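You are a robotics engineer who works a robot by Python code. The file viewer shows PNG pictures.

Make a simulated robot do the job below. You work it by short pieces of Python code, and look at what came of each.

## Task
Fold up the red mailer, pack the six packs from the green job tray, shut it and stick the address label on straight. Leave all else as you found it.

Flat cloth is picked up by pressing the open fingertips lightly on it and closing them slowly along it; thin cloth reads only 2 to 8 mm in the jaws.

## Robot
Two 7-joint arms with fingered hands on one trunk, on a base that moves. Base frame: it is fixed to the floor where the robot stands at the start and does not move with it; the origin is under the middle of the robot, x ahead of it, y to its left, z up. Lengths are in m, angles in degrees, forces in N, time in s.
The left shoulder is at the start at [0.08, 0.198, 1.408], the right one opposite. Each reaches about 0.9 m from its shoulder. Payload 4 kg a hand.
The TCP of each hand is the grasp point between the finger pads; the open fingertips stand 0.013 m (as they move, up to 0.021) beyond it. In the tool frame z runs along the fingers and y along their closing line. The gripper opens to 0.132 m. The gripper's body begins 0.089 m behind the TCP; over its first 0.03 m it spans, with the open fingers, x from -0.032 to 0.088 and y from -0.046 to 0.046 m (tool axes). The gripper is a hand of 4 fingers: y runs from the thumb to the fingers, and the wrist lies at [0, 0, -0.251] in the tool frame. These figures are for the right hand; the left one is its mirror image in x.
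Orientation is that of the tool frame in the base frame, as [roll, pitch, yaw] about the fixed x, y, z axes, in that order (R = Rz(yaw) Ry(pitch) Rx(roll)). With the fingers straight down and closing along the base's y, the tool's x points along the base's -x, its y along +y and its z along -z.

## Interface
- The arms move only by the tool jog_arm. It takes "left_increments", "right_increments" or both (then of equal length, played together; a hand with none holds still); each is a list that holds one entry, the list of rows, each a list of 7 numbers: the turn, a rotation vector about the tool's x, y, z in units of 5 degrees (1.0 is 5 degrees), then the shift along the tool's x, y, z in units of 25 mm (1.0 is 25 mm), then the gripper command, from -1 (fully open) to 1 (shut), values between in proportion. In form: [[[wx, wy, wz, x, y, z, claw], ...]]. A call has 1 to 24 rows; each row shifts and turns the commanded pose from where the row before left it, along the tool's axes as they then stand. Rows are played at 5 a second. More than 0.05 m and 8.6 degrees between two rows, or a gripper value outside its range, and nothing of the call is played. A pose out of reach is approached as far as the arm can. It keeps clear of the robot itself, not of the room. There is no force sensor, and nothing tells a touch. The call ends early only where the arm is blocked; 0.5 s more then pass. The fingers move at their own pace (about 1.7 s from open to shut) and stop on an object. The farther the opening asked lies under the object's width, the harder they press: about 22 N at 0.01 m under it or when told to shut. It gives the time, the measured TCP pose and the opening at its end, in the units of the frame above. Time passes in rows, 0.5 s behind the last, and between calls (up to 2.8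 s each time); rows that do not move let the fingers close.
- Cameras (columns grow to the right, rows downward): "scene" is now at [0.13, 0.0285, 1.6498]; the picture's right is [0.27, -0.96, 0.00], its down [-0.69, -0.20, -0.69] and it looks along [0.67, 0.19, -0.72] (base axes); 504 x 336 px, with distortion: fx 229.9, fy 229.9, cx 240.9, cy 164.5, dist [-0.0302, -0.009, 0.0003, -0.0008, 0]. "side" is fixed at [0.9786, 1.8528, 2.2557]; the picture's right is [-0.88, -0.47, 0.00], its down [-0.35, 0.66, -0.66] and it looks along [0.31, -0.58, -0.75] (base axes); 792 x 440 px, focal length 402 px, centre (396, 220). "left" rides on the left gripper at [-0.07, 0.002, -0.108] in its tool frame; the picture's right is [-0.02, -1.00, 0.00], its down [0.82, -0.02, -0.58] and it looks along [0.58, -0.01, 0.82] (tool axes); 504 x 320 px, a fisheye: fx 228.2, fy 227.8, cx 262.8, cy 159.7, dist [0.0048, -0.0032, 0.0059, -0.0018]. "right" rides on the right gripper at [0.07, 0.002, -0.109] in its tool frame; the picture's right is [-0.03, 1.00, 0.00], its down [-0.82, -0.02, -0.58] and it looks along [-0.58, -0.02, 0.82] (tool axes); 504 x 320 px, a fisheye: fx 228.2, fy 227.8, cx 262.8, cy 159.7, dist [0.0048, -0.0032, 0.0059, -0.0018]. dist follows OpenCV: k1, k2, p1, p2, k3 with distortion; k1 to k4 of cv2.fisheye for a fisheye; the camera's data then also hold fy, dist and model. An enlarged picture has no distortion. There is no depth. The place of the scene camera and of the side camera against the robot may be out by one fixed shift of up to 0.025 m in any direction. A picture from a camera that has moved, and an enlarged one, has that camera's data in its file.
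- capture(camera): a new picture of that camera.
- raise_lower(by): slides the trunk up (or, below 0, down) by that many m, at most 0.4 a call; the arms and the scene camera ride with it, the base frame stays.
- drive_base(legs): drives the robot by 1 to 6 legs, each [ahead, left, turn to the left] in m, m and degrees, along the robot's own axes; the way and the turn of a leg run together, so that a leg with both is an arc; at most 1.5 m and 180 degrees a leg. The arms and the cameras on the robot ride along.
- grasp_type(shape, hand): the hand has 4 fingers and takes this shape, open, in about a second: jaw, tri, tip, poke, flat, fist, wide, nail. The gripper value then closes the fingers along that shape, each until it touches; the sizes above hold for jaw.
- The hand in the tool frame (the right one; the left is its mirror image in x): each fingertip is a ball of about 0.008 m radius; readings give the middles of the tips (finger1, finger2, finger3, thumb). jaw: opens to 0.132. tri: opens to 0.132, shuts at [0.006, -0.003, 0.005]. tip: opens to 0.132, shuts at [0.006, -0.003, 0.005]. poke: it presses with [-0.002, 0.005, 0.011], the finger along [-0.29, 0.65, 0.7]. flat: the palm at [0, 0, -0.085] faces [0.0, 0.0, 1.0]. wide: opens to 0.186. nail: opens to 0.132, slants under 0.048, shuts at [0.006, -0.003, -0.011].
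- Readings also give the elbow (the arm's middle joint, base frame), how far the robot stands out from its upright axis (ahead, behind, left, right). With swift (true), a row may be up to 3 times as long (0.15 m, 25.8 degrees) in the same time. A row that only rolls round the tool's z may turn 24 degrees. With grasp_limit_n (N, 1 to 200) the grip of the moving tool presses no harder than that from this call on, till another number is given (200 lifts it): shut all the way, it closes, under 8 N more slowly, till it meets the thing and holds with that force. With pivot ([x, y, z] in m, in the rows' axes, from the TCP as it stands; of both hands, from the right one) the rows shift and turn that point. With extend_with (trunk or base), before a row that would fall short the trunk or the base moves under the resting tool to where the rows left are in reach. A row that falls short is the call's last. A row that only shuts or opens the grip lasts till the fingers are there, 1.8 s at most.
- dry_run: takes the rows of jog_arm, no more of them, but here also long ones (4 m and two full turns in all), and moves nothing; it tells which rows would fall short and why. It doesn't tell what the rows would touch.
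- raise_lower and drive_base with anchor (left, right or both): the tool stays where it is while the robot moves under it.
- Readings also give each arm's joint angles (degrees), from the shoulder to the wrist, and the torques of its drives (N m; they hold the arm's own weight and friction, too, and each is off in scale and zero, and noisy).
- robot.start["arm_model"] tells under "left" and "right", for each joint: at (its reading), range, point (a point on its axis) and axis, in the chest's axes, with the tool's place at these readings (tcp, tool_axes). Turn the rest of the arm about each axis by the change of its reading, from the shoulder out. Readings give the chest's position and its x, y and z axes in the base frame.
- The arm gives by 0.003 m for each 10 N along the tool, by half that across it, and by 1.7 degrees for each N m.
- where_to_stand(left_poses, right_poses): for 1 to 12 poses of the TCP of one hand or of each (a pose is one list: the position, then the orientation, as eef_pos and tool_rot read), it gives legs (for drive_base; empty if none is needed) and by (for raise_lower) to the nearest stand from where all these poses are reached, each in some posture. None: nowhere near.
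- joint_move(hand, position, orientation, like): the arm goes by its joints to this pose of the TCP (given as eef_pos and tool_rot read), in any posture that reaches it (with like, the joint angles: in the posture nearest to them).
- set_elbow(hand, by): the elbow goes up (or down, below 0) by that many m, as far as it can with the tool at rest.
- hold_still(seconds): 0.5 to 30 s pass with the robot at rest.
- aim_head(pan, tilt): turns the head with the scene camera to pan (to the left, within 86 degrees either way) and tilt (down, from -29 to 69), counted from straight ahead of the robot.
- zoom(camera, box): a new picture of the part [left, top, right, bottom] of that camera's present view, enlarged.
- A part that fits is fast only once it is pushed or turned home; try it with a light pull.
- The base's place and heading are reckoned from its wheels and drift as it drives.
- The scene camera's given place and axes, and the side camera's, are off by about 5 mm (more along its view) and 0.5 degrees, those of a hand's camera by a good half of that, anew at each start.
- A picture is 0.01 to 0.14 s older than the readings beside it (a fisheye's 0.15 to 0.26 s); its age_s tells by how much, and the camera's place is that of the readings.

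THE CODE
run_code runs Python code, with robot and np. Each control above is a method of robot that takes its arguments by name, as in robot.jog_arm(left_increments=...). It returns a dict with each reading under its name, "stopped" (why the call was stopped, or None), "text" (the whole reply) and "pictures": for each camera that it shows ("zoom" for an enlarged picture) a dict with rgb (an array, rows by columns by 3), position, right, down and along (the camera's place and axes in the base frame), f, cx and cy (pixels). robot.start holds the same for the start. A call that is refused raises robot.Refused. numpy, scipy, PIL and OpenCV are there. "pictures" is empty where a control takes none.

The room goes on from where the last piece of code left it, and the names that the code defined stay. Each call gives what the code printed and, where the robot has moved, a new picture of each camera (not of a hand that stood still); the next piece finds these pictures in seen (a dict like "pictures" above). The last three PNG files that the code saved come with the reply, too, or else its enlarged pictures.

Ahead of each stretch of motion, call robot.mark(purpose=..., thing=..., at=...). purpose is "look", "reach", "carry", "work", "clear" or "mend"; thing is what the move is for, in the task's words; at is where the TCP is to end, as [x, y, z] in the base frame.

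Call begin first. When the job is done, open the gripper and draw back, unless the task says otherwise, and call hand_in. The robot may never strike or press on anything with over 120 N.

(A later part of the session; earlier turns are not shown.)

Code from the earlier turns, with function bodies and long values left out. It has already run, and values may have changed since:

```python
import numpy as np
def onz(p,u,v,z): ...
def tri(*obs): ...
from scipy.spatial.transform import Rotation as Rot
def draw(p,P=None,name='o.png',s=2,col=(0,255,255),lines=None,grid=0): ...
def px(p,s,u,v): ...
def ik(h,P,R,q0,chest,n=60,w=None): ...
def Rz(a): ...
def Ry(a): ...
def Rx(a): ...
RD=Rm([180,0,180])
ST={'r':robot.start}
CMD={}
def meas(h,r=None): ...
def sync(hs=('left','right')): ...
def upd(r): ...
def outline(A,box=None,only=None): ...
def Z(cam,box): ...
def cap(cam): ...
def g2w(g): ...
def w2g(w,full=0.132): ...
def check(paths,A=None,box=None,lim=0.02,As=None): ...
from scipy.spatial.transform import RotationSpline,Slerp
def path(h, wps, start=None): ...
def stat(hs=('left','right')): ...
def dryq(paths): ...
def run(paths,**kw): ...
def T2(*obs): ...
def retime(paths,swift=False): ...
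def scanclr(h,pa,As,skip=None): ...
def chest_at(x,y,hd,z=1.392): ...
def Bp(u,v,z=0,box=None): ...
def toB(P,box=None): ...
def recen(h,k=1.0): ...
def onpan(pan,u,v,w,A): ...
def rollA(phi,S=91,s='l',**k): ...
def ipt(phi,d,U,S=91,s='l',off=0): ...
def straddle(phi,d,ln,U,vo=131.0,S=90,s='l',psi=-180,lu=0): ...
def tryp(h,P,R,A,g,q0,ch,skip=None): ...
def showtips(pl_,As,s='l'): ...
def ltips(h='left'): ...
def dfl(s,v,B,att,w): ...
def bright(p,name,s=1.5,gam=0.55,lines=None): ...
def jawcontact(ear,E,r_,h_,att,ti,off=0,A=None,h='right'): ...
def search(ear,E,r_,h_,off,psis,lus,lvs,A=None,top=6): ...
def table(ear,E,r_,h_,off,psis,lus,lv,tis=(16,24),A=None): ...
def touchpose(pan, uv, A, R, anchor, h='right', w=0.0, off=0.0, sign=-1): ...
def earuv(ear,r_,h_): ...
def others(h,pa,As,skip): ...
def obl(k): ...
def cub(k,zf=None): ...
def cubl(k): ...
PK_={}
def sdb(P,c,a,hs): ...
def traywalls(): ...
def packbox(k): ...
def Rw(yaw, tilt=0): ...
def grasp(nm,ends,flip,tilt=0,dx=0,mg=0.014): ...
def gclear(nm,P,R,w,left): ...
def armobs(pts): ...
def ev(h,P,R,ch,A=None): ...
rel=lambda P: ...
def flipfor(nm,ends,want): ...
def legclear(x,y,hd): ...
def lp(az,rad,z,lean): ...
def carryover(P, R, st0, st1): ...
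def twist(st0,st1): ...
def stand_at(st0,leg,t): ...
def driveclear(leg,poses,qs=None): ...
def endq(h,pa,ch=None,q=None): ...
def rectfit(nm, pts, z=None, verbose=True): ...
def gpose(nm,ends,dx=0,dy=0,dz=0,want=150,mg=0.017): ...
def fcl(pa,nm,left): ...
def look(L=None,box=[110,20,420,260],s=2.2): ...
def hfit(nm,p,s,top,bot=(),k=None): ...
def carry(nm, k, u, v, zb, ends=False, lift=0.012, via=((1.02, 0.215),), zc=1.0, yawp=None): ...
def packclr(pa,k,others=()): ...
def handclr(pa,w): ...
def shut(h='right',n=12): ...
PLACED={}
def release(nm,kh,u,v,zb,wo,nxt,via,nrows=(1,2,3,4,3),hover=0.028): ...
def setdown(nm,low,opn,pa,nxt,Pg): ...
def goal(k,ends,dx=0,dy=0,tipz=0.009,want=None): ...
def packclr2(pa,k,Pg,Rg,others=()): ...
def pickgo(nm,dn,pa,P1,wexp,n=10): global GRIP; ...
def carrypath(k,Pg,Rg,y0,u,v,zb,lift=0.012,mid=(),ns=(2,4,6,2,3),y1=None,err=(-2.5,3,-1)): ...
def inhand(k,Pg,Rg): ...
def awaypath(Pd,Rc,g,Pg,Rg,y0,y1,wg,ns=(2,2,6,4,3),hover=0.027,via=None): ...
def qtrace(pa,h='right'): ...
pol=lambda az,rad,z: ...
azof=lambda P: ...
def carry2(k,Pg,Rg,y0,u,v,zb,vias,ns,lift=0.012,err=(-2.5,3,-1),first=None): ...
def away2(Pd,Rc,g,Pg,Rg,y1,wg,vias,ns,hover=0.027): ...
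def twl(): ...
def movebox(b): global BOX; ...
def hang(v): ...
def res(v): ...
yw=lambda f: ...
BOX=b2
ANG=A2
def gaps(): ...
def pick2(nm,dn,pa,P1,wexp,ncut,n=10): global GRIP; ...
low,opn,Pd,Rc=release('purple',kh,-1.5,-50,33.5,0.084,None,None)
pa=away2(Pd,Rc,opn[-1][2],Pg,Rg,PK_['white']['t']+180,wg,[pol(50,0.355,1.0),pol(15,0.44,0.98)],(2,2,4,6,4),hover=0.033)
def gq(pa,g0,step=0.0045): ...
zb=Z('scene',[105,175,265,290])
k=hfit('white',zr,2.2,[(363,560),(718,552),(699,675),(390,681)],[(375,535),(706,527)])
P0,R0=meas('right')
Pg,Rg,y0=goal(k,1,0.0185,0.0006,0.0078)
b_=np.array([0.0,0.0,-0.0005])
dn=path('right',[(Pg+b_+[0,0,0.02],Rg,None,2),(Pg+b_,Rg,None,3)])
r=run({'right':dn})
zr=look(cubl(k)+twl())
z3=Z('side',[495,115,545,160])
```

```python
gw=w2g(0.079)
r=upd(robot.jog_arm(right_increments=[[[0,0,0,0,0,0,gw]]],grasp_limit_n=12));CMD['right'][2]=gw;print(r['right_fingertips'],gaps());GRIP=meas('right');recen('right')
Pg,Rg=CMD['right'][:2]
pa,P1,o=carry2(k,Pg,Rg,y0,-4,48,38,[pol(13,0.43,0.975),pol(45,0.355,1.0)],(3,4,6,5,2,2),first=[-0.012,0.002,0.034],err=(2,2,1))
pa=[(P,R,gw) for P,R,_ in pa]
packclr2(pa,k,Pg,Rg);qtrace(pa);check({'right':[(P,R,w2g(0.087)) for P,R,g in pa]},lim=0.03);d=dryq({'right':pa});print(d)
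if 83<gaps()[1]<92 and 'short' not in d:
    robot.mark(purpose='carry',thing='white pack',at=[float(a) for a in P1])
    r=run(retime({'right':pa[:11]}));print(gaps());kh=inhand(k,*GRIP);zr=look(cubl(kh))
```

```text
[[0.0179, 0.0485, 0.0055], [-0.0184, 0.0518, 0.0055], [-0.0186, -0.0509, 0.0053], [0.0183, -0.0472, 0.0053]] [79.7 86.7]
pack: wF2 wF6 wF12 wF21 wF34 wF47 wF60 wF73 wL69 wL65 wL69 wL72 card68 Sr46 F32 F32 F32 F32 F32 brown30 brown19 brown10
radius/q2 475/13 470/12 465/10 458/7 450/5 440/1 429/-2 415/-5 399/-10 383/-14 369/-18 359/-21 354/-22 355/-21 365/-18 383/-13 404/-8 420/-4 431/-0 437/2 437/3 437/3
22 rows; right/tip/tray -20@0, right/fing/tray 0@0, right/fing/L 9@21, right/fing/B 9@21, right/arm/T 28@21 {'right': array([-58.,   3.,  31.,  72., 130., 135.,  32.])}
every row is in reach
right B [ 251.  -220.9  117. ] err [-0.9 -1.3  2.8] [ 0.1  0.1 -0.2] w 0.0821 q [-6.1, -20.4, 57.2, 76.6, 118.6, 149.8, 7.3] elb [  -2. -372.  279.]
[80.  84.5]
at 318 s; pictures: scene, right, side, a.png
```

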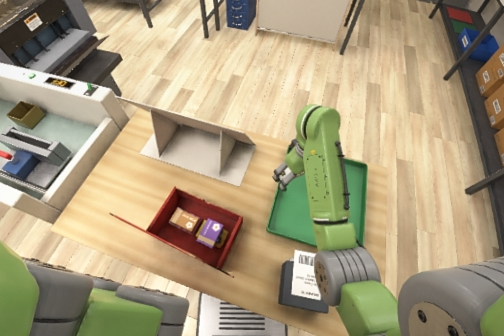

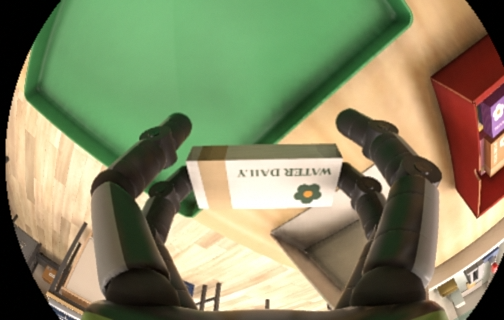

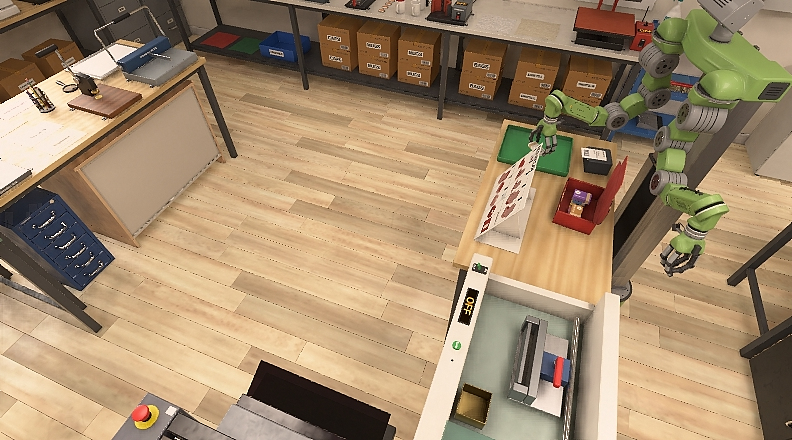

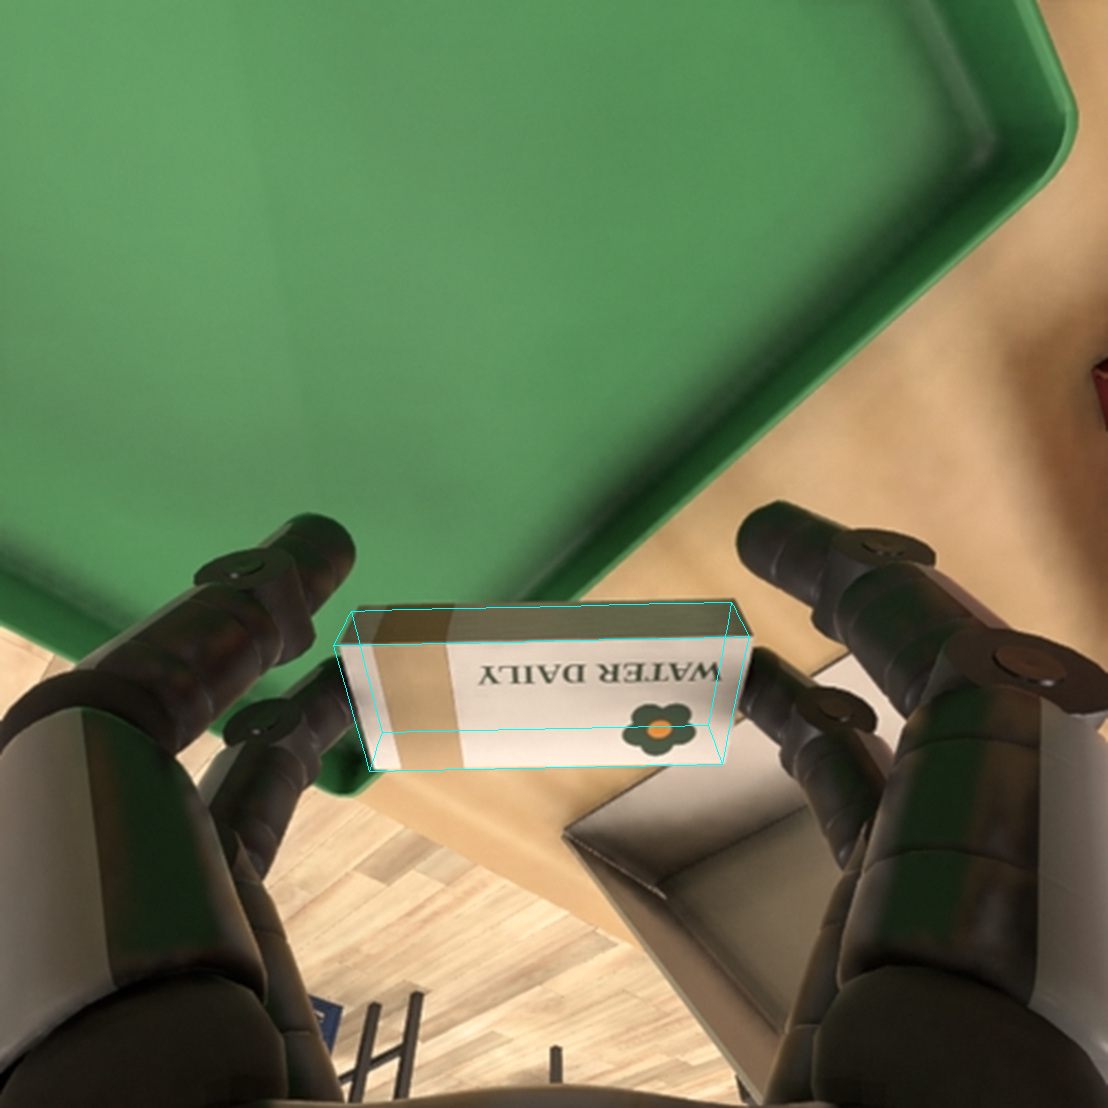

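```python
rest=[(P+np.array([0.004,0.003,0.0])*min(1,(i+1)/3),R,g_) for i,(P,R,g_) in enumerate(pa[11:])]
r=run(retime({'right':rest}));kh=inhand(k,*GRIP);print(toB([kh['x'],kh['y'],kh['z']]),gaps())
zr=look(cubl(kh)+cubl(PLACED['brown'])+outline(ANG,only=['F','B']),box=[70,0,450,300])
```

```text
right B [-2.  28.4 63.7] err [-0.  -0.5  1.7] [-0.1  0.  -0. ] w 0.0818 q [-57.8, 2.3, 33.1, 70.4, 130.3, 134.1, 32.0] elb [ -44. -274.  269.]
[-2.0204 48.4732 50.7378] [80.  84.5]
at 321 s; pictures: scene, right, side, a.png
```

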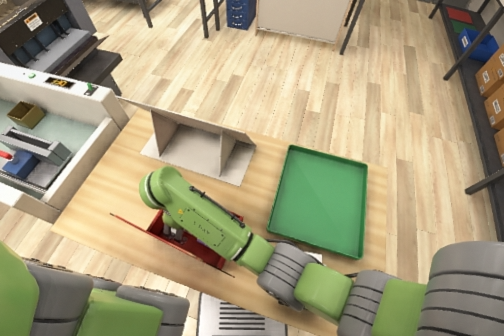

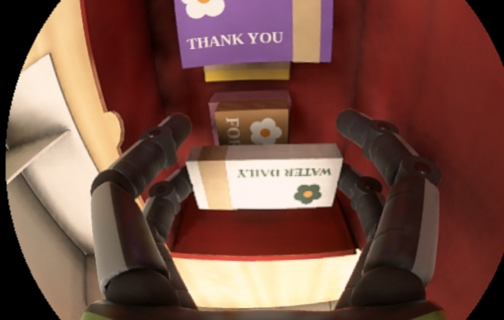

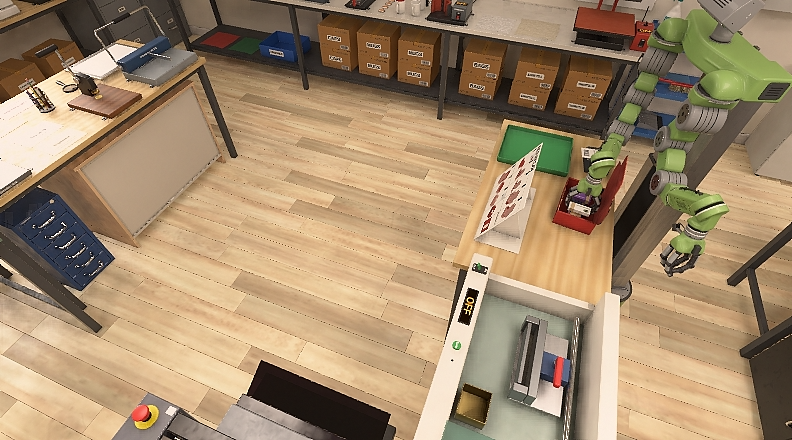

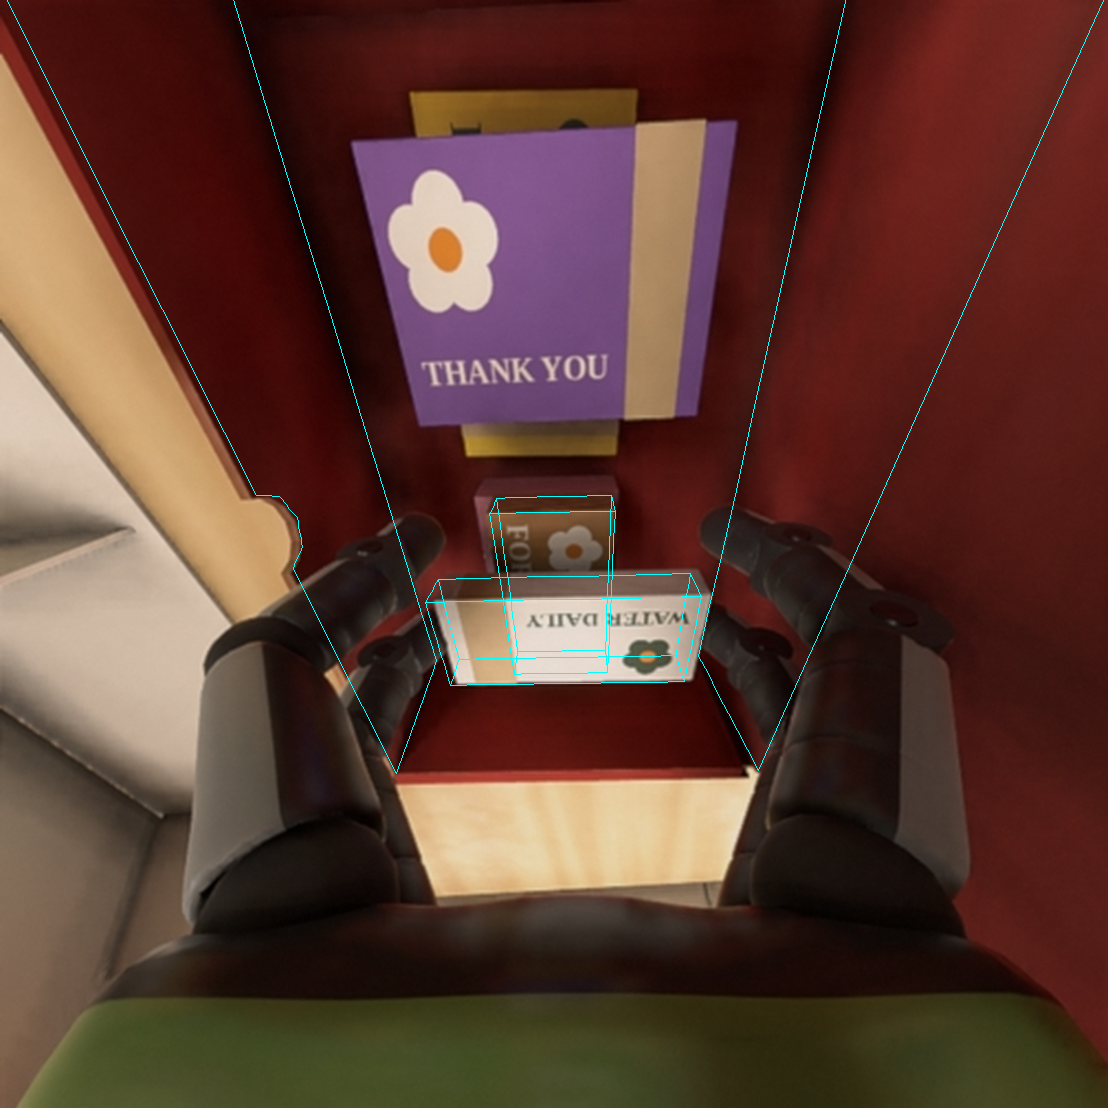

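```python
recen('right')
low,opn,Pd,Rc=release('white',kh,-3,48.5,38.2,0.0995,None,None);low=[(P,R,gw) for P,R,_ in low]
robot.mark(purpose='carry',thing='white pack',at=[float(a) for a in Pd])
r=run({'right':low+low[-1:]+opn});print(gaps(),r['right_joint torques'])
zr=look(cubl(PLACED['white'])+outline(ANG,only=['F','B']),box=[70,0,450,300]);scanclr('right',[(*meas('right'),CMD['right'][2])],[ANG])
```

```text
right B [-2.8 27.3 50.9] err [ 0.2 -1.1 -0.3] [-0. -0. -0.] w 0.0988 q [-58.0, 2.8, 30.9, 70.3, 132.4, 130.9, 34.3] elb [ -47. -274.  261.]
[ 97.9 100.1] [1.09, 9.23, 11.24, 6.75, -0.18, 0.03, 0.42]
0:F2
at 325 s; pictures: scene, right, side, a.png
```

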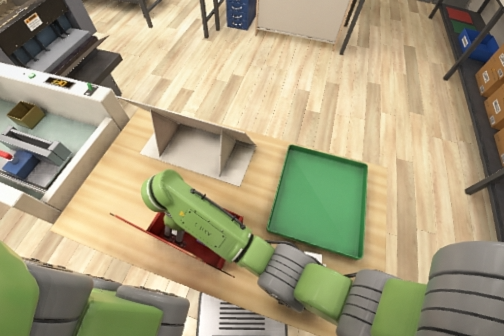

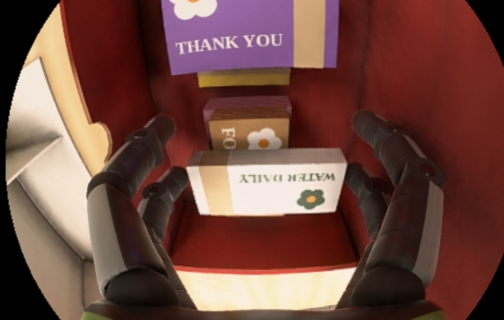

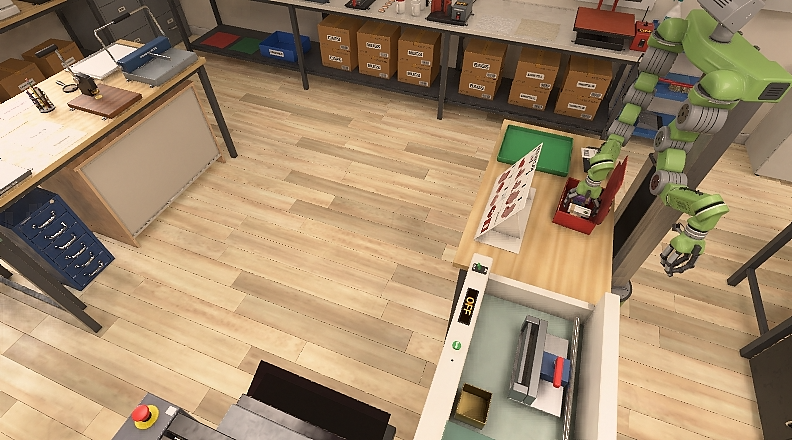

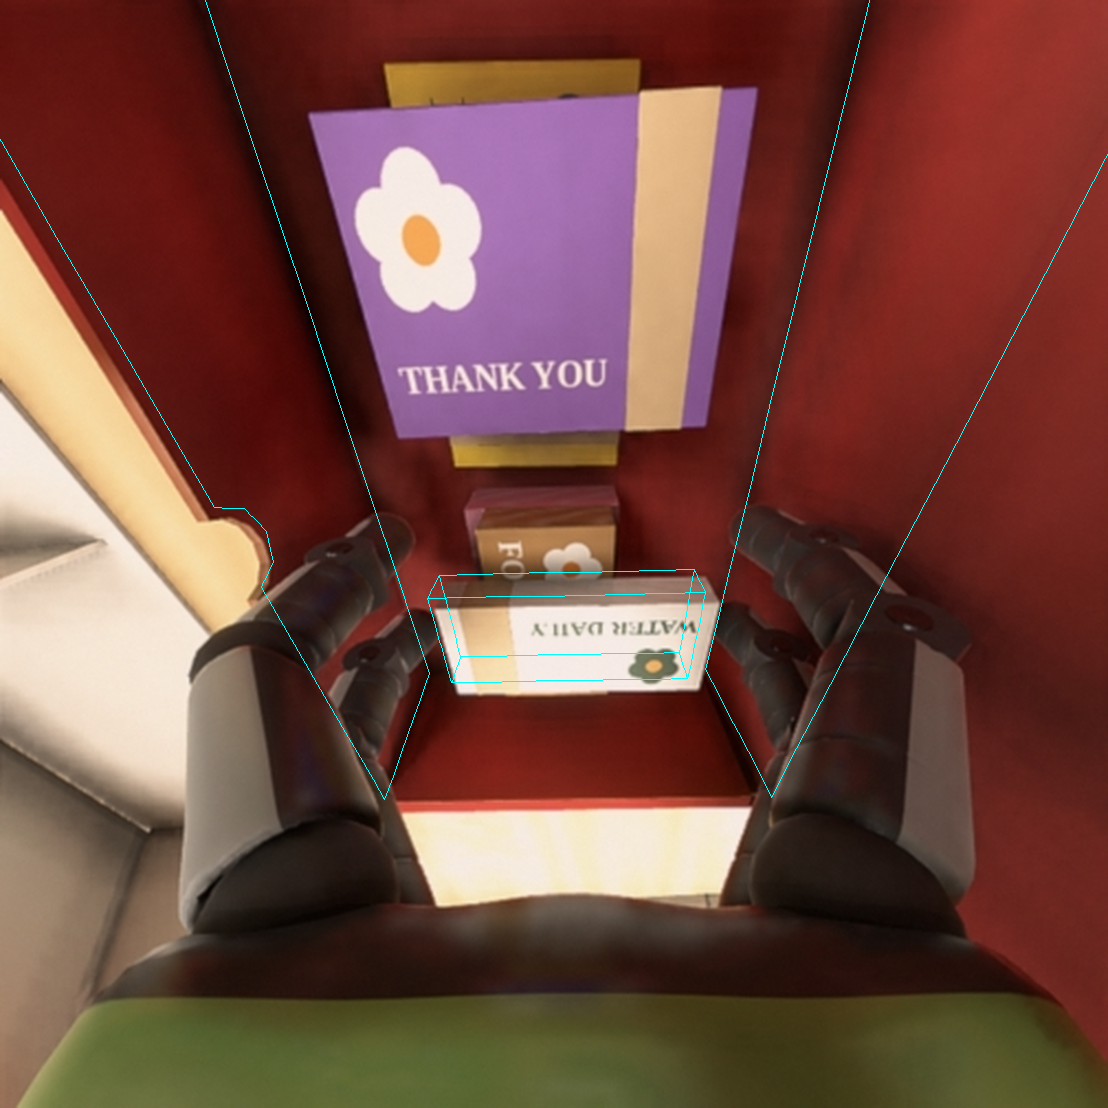

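```python
SG_={'right':-1,'left':1};FL={'right':'Dr','left':'Dl'}
def withA(A=None,**kw):
    A=dict(A or ANG)
    if 'D' in kw:d=kw.pop('D');A['Dl']=A['Dr']=d
    if 'lam' in kw:A['L']=kw.pop('lam')+90-A['B']
    A.update(kw);return A
def flap_pt(h,s,r,w,A): return onpan(FL[h],-153.5-s,SG_[h]*(110+r),w,A)
def forkpose(h,D,tw,A=None,s=108,r=38,out=6,back=6):
    A=withA(A,D=D);sg=SG_[h];R=Rz(BOX['a'])@Ry(-back)@Rz(-sg*tw)@Rx(-sg*out)@Rz(90)@RD
    return Bp(*flap_pt(h,s,r,-1,A))-R[:,2]*0.005,R
def paddlepose(h,A,tw,w,s=105,r=40,out=13,back=6,off=0):
    # the inner rear fingertip on the flap's outer face
    sg=SG_[h];R=Rz(BOX['a'])@Ry(-back)@Rx(-sg*out)@Rz(-sg*tw)@Rz(90)@RD
    tip=np.array([0.018*sg,w/2+0.008,0.005]);return Bp(*flap_pt(h,s,r,-2-8-off,A))-R@tip,R
print(np.round(forkpose('right',0,0)[1],2),np.round(forkpose('left',60,70)[1],2))
def simq(h,poses,ch,q0):
    q=np.array(q0,float);out=[]
    for P,R in poses:
        q,e,a,pts=ik(h,P,R,q,ch,n=150);out.append((np.round(q).astype(int).tolist(),round(e*1000),round(a)))
    return out
for du in(0.55,0.58):
    c=Bp(-du*1000,0);ch=chest_at(c[0],c[1],BOX['a'],1.425);print(du,np.round(c,3))
    for h,q0 in(('right',[-5,0,50,60,130,136,-40]),('left',[-5,8,40,62,64,-140,-110]),('left',[-5,0,50,60,130,136,-40])):
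        ps=[forkpose(h,0,0),forkpose(h,30,42),forkpose(h,62,72),paddlepose(h,withA(D=35),20,0.04),paddlepose(h,withA(D=95),0,0.04),paddlepose(h,withA(D=95,lam=30),0,0.04),paddlepose(h,withA(D=95,lam=58),0,0.04)]
        print(h);[print('  ',x) for x in simq(h,ps,ch,q0)]
```

```text
[[ 0.03 -0.99  0.1 ]
 [-0.99 -0.02  0.11]
 [-0.1  -0.1  -0.99]] [[-0.93 -0.36  0.01]
 [-0.36  0.93 -0.04]
 [ 0.01 -0.04 -1.  ]]
0.55 [0.277 0.371 0.882]
right
   ([-3, -25, 74, 73, 122, 153, -59], 0, 0)
   ([-5, -22, 83, 54, 124, 149, -96], 0, 0)
   ([-8, -17, 87, 42, 124, 145, -121], 0, 0)
   ([2, -14, 71, 61, 136, 146, -76], 0, 0)
   ([-1, -7, 63, 62, 135, 146, -53], 0, 0)
   ([-1, 8, 47, 57, 144, 133, -45], 0, 0)
   ([-1, 15, 35, 53, 152, 121, -39], 0, 0)
left
   ([-4, -21, 66, 79, 78, -161, -101], 0, 0)
   ([-5, -16, 71, 64, 77, -161, -143], 0, 0)
   ([-9, -11, 71, 57, 74, -161, -171], 0, 0)
   ([2, -16, 75, 57, 70, -142, -141], 0, 0)
   ([-1, -12, 75, 50, 65, -137, -123], 0, 0)
   ([-1, 4, 59, 45, 58, -126, -132], 0, 0)
   ([-1, 12, 47, 42, 51, -115, -140], 0, 0)
left
   ([-4, -25, 73, 73, 122, 153, -58], 0, 0)
   ([-5, -21, 83, 54, 124, 149, -96], 0, 0)
   ([-9, -16, 86, 42, 125, 145, -120], 0, 0)
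   ([2, -14, 70, 62, 136, 146, -75], 0, 0)
   ([-1, -7, 62, 62, 136, 146, -52], 0, 0)
   ([-1, 8, 47, 57, 144, 133, -44], 0, 0)
   ([-1, 15, 35, 53, 152, 120, -38], 0, 0)
0.58 [0.247 0.37  0.882]
right
   ([-3, -17, 70, 68, 123, 151, -57], 0, 0)
   ([-4, -12, 78, 49, 125, 147, -96], 0, 0)
   ([-8, -7, 80, 38, 126, 143, -120], 0, 0)
   ([2, -6, 65, 57, 137, 144, -74], 0, 0)
   ([-1, 2, 57, 58, 138, 143, -51], 0, 0)
   ([-1, 17, 41, 52, 147, 129, -43], 0, 0)
   ([-1, 24, 29, 47, 154, 116, -37], 0, 0)
left
   ([-4, -13, 62, 74, 76, -159, -104], 0, 0)
   ([-5, -7, 66, 61, 75, -159, -145], 0, 0)
   ([-8, -1, 62, 57, 74, -162, -171], 0, 0)
   ([2, -6, 66, 56, 70, -143, -141], 0, 0)
   ([-1, -2, 66, 49, 65, -137, -123], 0, 0)
   ([-1, 14, 49, 44, 57, -125, -133], 0, 0)
   ([-1, 22, 36, 41, 50, -113, -141], 0, 0)
left
   ([-4, -17, 70, 68, 123, 151, -57], 0, 0)
   ([-5, -12, 77, 50, 125, 147, -95], 0, 0)
   ([-8, -7, 80, 38, 126, 143, -120], 0, 0)
   ([2, -6, 65, 57, 137, 144, -73], 0, 0)
   ([-1, 2, 57, 58, 138, 143, -50], 0, 0)
   ([-1, 17, 41, 52, 147, 129, -42], 0, 0)
   ([-1, 24, 29, 47, 154, 116, -37], 0, 0)
at 325 s; pictures: none, as the robot has not moved
```

```python
c=Bp(-565,0);STAND2=(float(c[0]),float(c[1]),BOX['a']);st0=ST['r']['robot x, y, heading']
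Pp,Rp=forkpose('right',0,0,r=38+90,s=112);Ph,Rh=carryover(Pp,Rp,st0,STAND2);print(Pp,Ph,azof(Ph))
recen('right');Pc,Rc,g=CMD['right'];q0=toB(Pc)
Rm_=lambda f:Slerp([0,1],Rot.from_matrix([Rc,Rh]))(f).as_matrix()
pa=path('right',[(Bp(q0[0],q0[1],84),Rc,g,3),(Bp(q0[0]+18,q0[1]-12,122),Rc,g,2),(pol(52,0.365,1.025),Rm_(0.45),w2g(0.06),5),(Ph,Rh,w2g(0.034),6)])
qtrace(pa);scanclr('right',pa,[ANG]);check({'right':pa},lim=0.035);print(dryq({'right':pa}))
leg=twist(st0,STAND2);print(leg);driveclear(leg,{'right':pa[-1],'left':(*meas('left'),1)},{'right':endq('right',pa),'left':np.array(ST['r']['left_joint angles'])})
```

```text
[0.7374 0.1404 1.0711] [1.1402 0.1026 1.0711] 19.266615280725972
radius/q2 437/3 437/2 437/1 434/-0 428/-3 417/-7 399/-13 382/-18 370/-23 363/-26 360/-28 362/-29 366/-30 373/-29 382/-27 394/-25
0:F3 1:L6 2:L7 3:L14 4:L27 5:F44 6:F57 7:F52 8:card44 9:card33 10:card50 11:card77 12:card103 13:tray120 14:tray129 15:tray138
16 rows; right/fing/F 3@0, right/fing/L 6@0, right/fing/B 6@0, right/tip/F 8@0, right/tip/B 11@0, right/tip/L 12@1, right/arm/T 30@0 {'right': array([ 10., -25.,  78.,  65., 127., 148., -67.])}
every row is in reach
[-0.2879584133026521, 0.3233730562623711, -23.78626133924876]
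{('right', 'Dr'): (0.041, 1.0)}
at 325 s; pictures: scene, side
```

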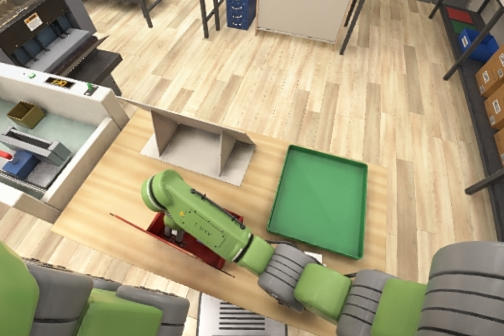

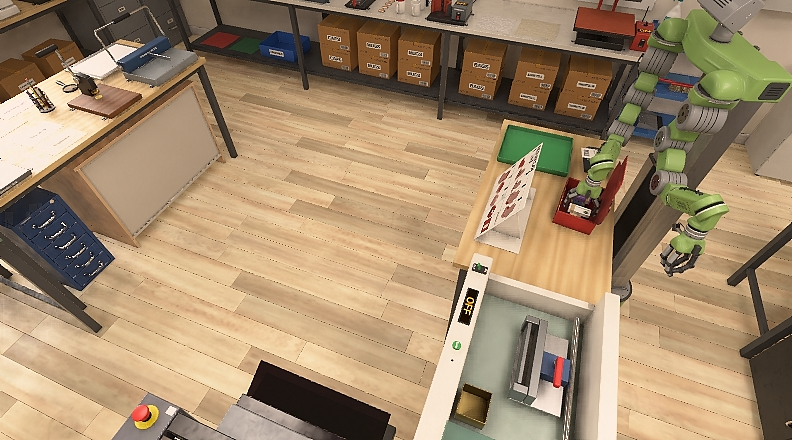

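```python
pa=path('right',[(Bp(q0[0],q0[1],84),Rc,g,3),(Bp(q0[0]+18,q0[1]-12,122),Rc,g,2),(pol(52,0.355,1.022),Rm_(0.45),w2g(0.06),5),(Ph,Rh,w2g(0.034),6)])
robot.mark(purpose='clear',thing='white pack',at=[float(a) for a in Ph])
r=run({'right':gq(retime({'right':pa})['right'],g)},grasp_limit_n=200)
zb=Z('scene',[105,175,265,290]);draw(zb,None,'a.png',2.5,lines=outline(ANG,only=['F','B','Rl','Rr','L','T']))
zl=Z('scene',[270,240,340,320]);draw(zl,None,'b.png',2.5);z4=Z('side',[572,135,622,182]);draw(z4,None,'c.png',1.8)
```

```text
right B [ 307.3 -281.9  191.2] err [-1.   1.6  2.2] [ 0.1 -0.  -0. ] w 0.0339 q [10.2, -26.3, 79.6, 64.2, 127.8, 147.7, -67.0] elb [  15. -389.  328.]
at 329 s; pictures: scene, right, side, a.png, b.png, c.png
```

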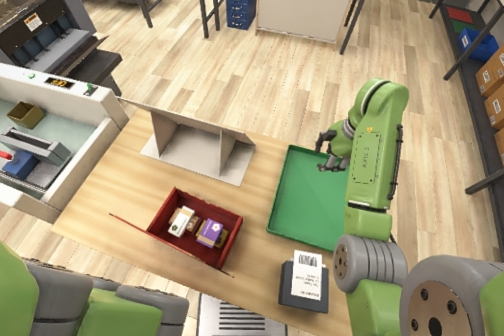

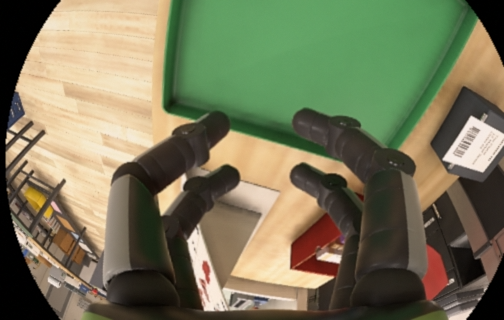

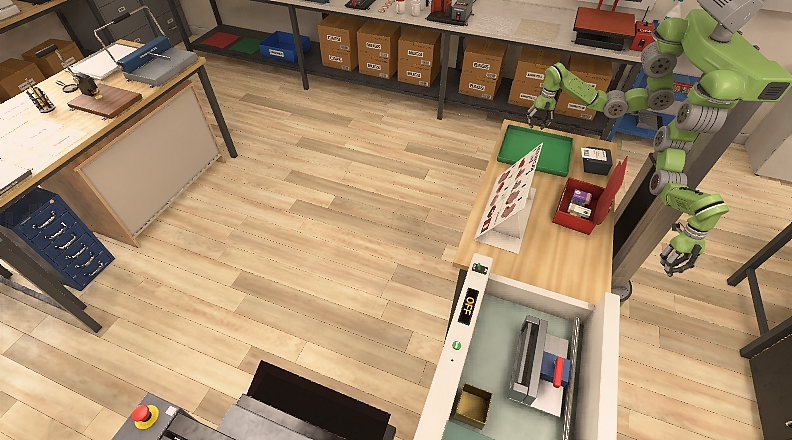

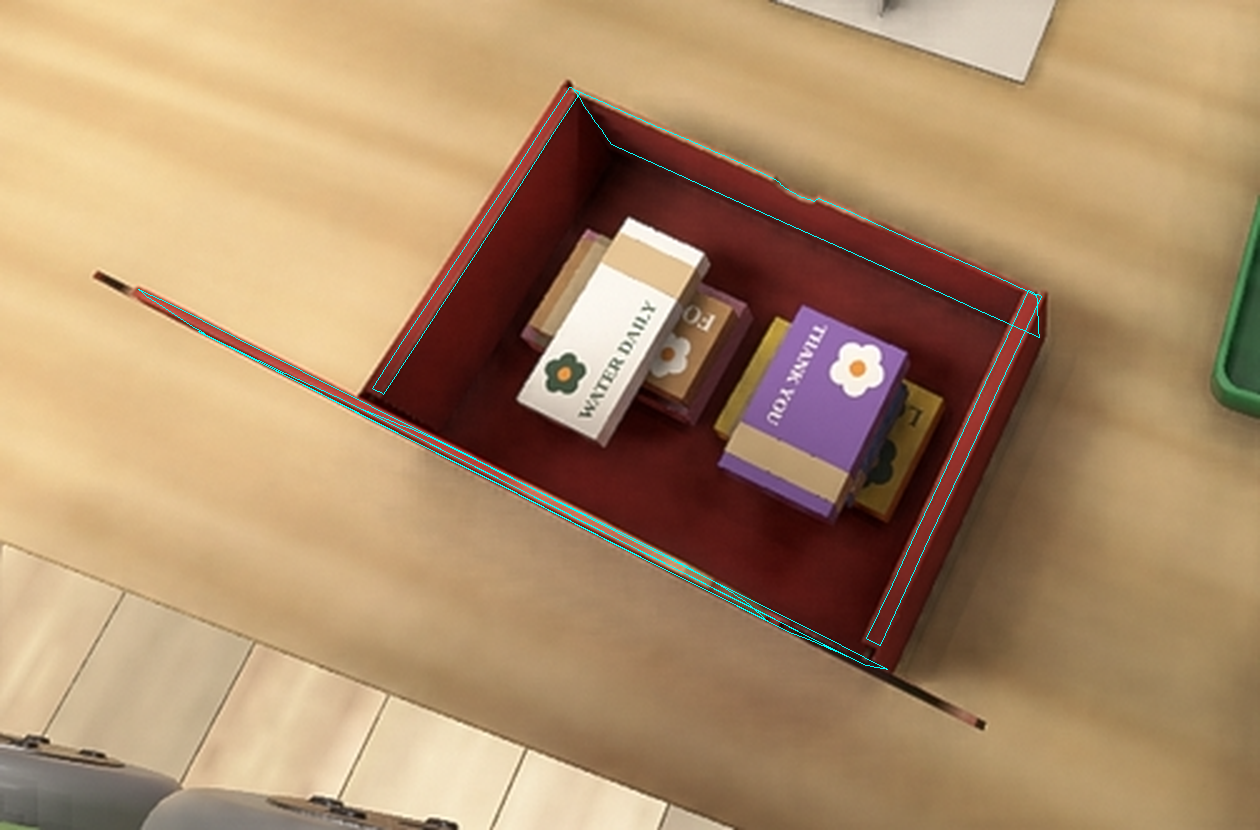

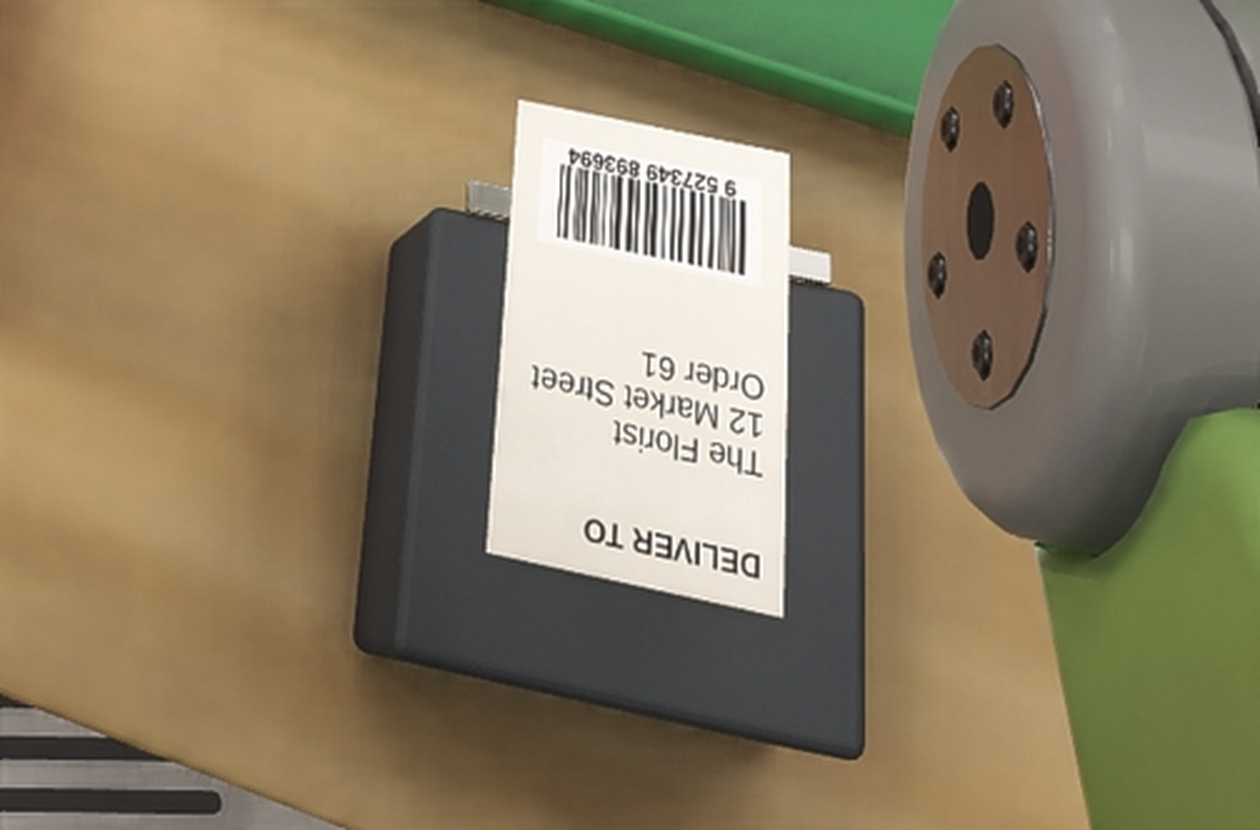

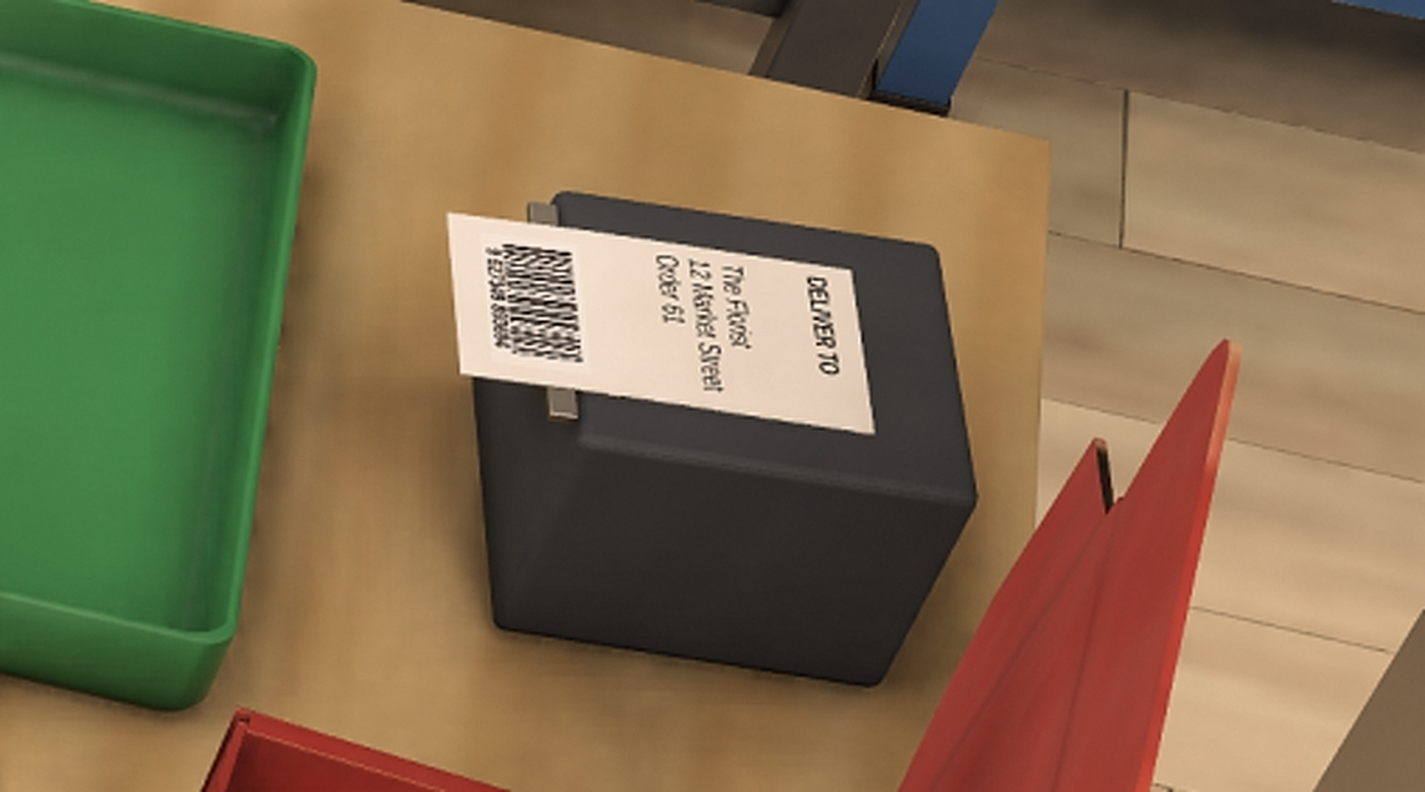

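```python
zrl=Z('right',[420,70,504,200]);draw(zrl,None,'a.png',2)
lab_s=[(519,100),(790,154),(784,617),(486,552)];lab_d=[(461,373),(447,213),(851,270),(875,434)]
for a,b in zip(lab_s,lab_d):
    X,e=tri(px(zl,2.5,*a),px(z4,1.8,*b));print(np.round(X,4),np.round(np.array(e)*1000,1))
for z in(0.955,0.958):
    C=np.array([onz(*px(zl,2.5,*a),z) for a in lab_s]);print(z,np.round(C,4).tolist(),[round(np.linalg.norm(C[i]-C[i-1])*1000,1) for i in range(4)],np.degrees(np.arctan2(*(C[0]+C[1]-C[2]-C[3])[[1,0]])))
print([np.round(onz(*px(zl,2.5,*a),0.956),4) for a in((467,180),(831,254),(467,213),(432,208),(864,293),(863,759),(398,660))])
print([np.round(onz(*px(z4,1.8,*a),0.8805),4) for a in((496,628),(880,686))])
LABPIC={'zl':zl,'z4':z4,'st':ST['r']['robot x, y, heading']}
```

```text
[0.8833 0.0839 0.9562] [0.8 0.8]
[0.9021 0.0101 0.9558] [0.5 0.5]
[ 0.7914 -0.0185  0.9557] [0.3 0.3]
[0.7725 0.0556 0.956 ] [0.7 0.7]
0.955 [[0.8827, 0.084, 0.955], [0.9018, 0.0101, 0.955], [0.7911, -0.0186, 0.955], [0.7719, 0.0556, 0.955]] [114.4, 76.3, 114.3, 76.6] 14.448746032058688
0.958 [[0.882, 0.0843, 0.958], [0.9009, 0.0108, 0.958], [0.7908, -0.0178, 0.958], [0.7717, 0.0561, 0.958]] [113.9, 75.9, 113.8, 76.3] 14.448746032058683
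[array([0.8558, 0.0904, 0.956 ]), array([ 0.8809, -0.0069,  0.956 ]), array([0.8477, 0.0875, 0.956 ]), array([0.8447, 0.0968, 0.956 ]), array([ 0.8751, -0.0176,  0.956 ]), array([ 0.7696, -0.0444,  0.956 ]), array([0.7394, 0.0682, 0.956 ])]
[array([0.8466, 0.0934, 0.8805]), array([0.7418, 0.0668, 0.8805])]
at 329 s; pictures: a.png
```

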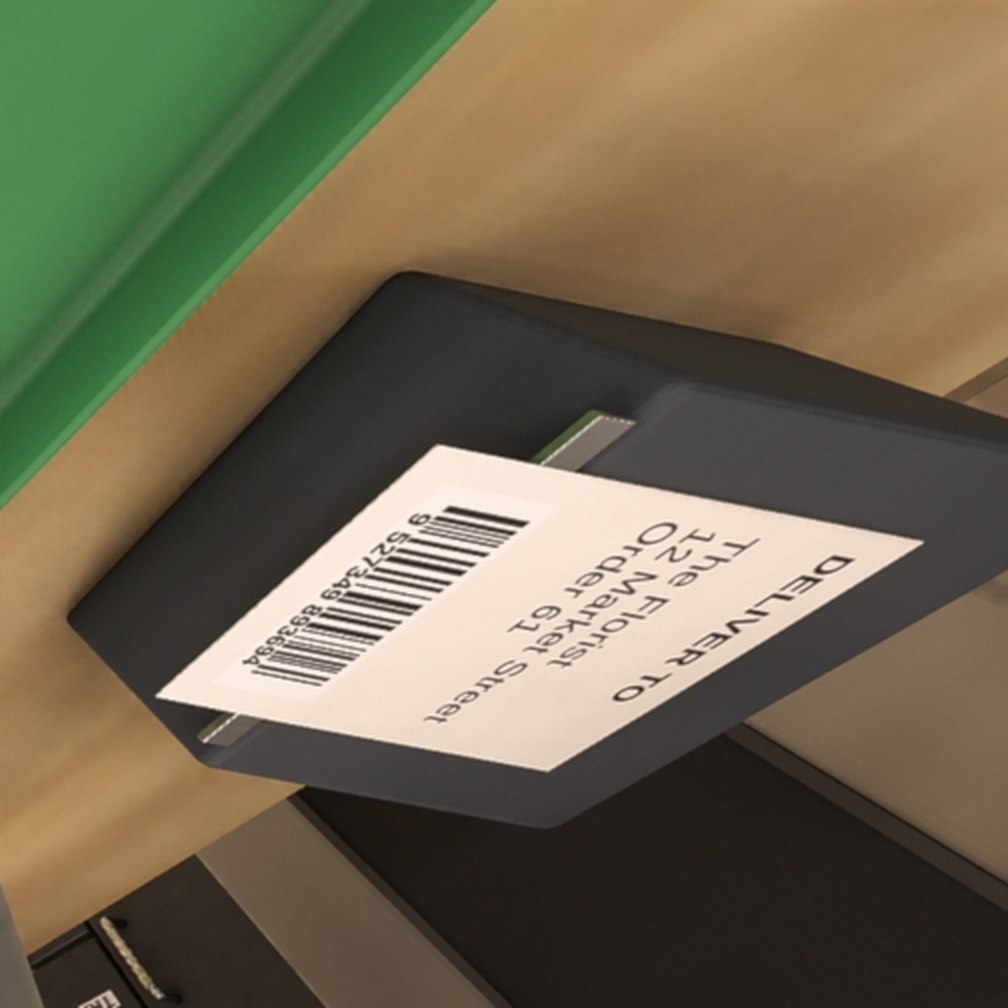

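```python
LAB={'far':np.array([0.8923,0.047,0.956]),'a':14.45,'L':0.1143,'W':0.0762}
st0=ST['r']['robot x, y, heading'];leg=twist(st0,STAND2)
robot.mark(purpose='reach',thing='red mailer dust flaps',at=[float(a) for a in forkpose('right',0,0)[0]])
r=upd(robot.drive_base(legs=[leg]));print(r['stopped'],r['robot x, y, heading'],r['chest position'],r['time']);sync();stat()
L=outline(ANG,only=['F','B','Sl','Sr','L','T','Dl','Dr'])
zb=Z('scene',[185,105,335,205]);draw(zb,None,'a.png',2.5,lines=L);pr=cap('right');draw(pr,None,'b.png',2.5,lines=L)
```

```text
None [0.259, 0.3773, 1.3] [0.2566, 0.3772, 1.4328] 332.6
left B [-424.4  606.1  205.7] err [0. 0. 0.] [0. 0. 0.] w 0.0 q [79.8, -22.9, 67.5, 81.0, 57.8, -145.2, -20.7] elb [-476.  279.  303.]
right B [ -99.7 -226.2  191. ] err [0. 0. 0.] [0. 0. 0.] w 0.0345 q [10.1, -26.3, 79.6, 64.3, 127.8, 147.6, -66.9] elb [-409. -205.  329.]
at 333 s; pictures: scene, right, left, side, a.png, b.png
```

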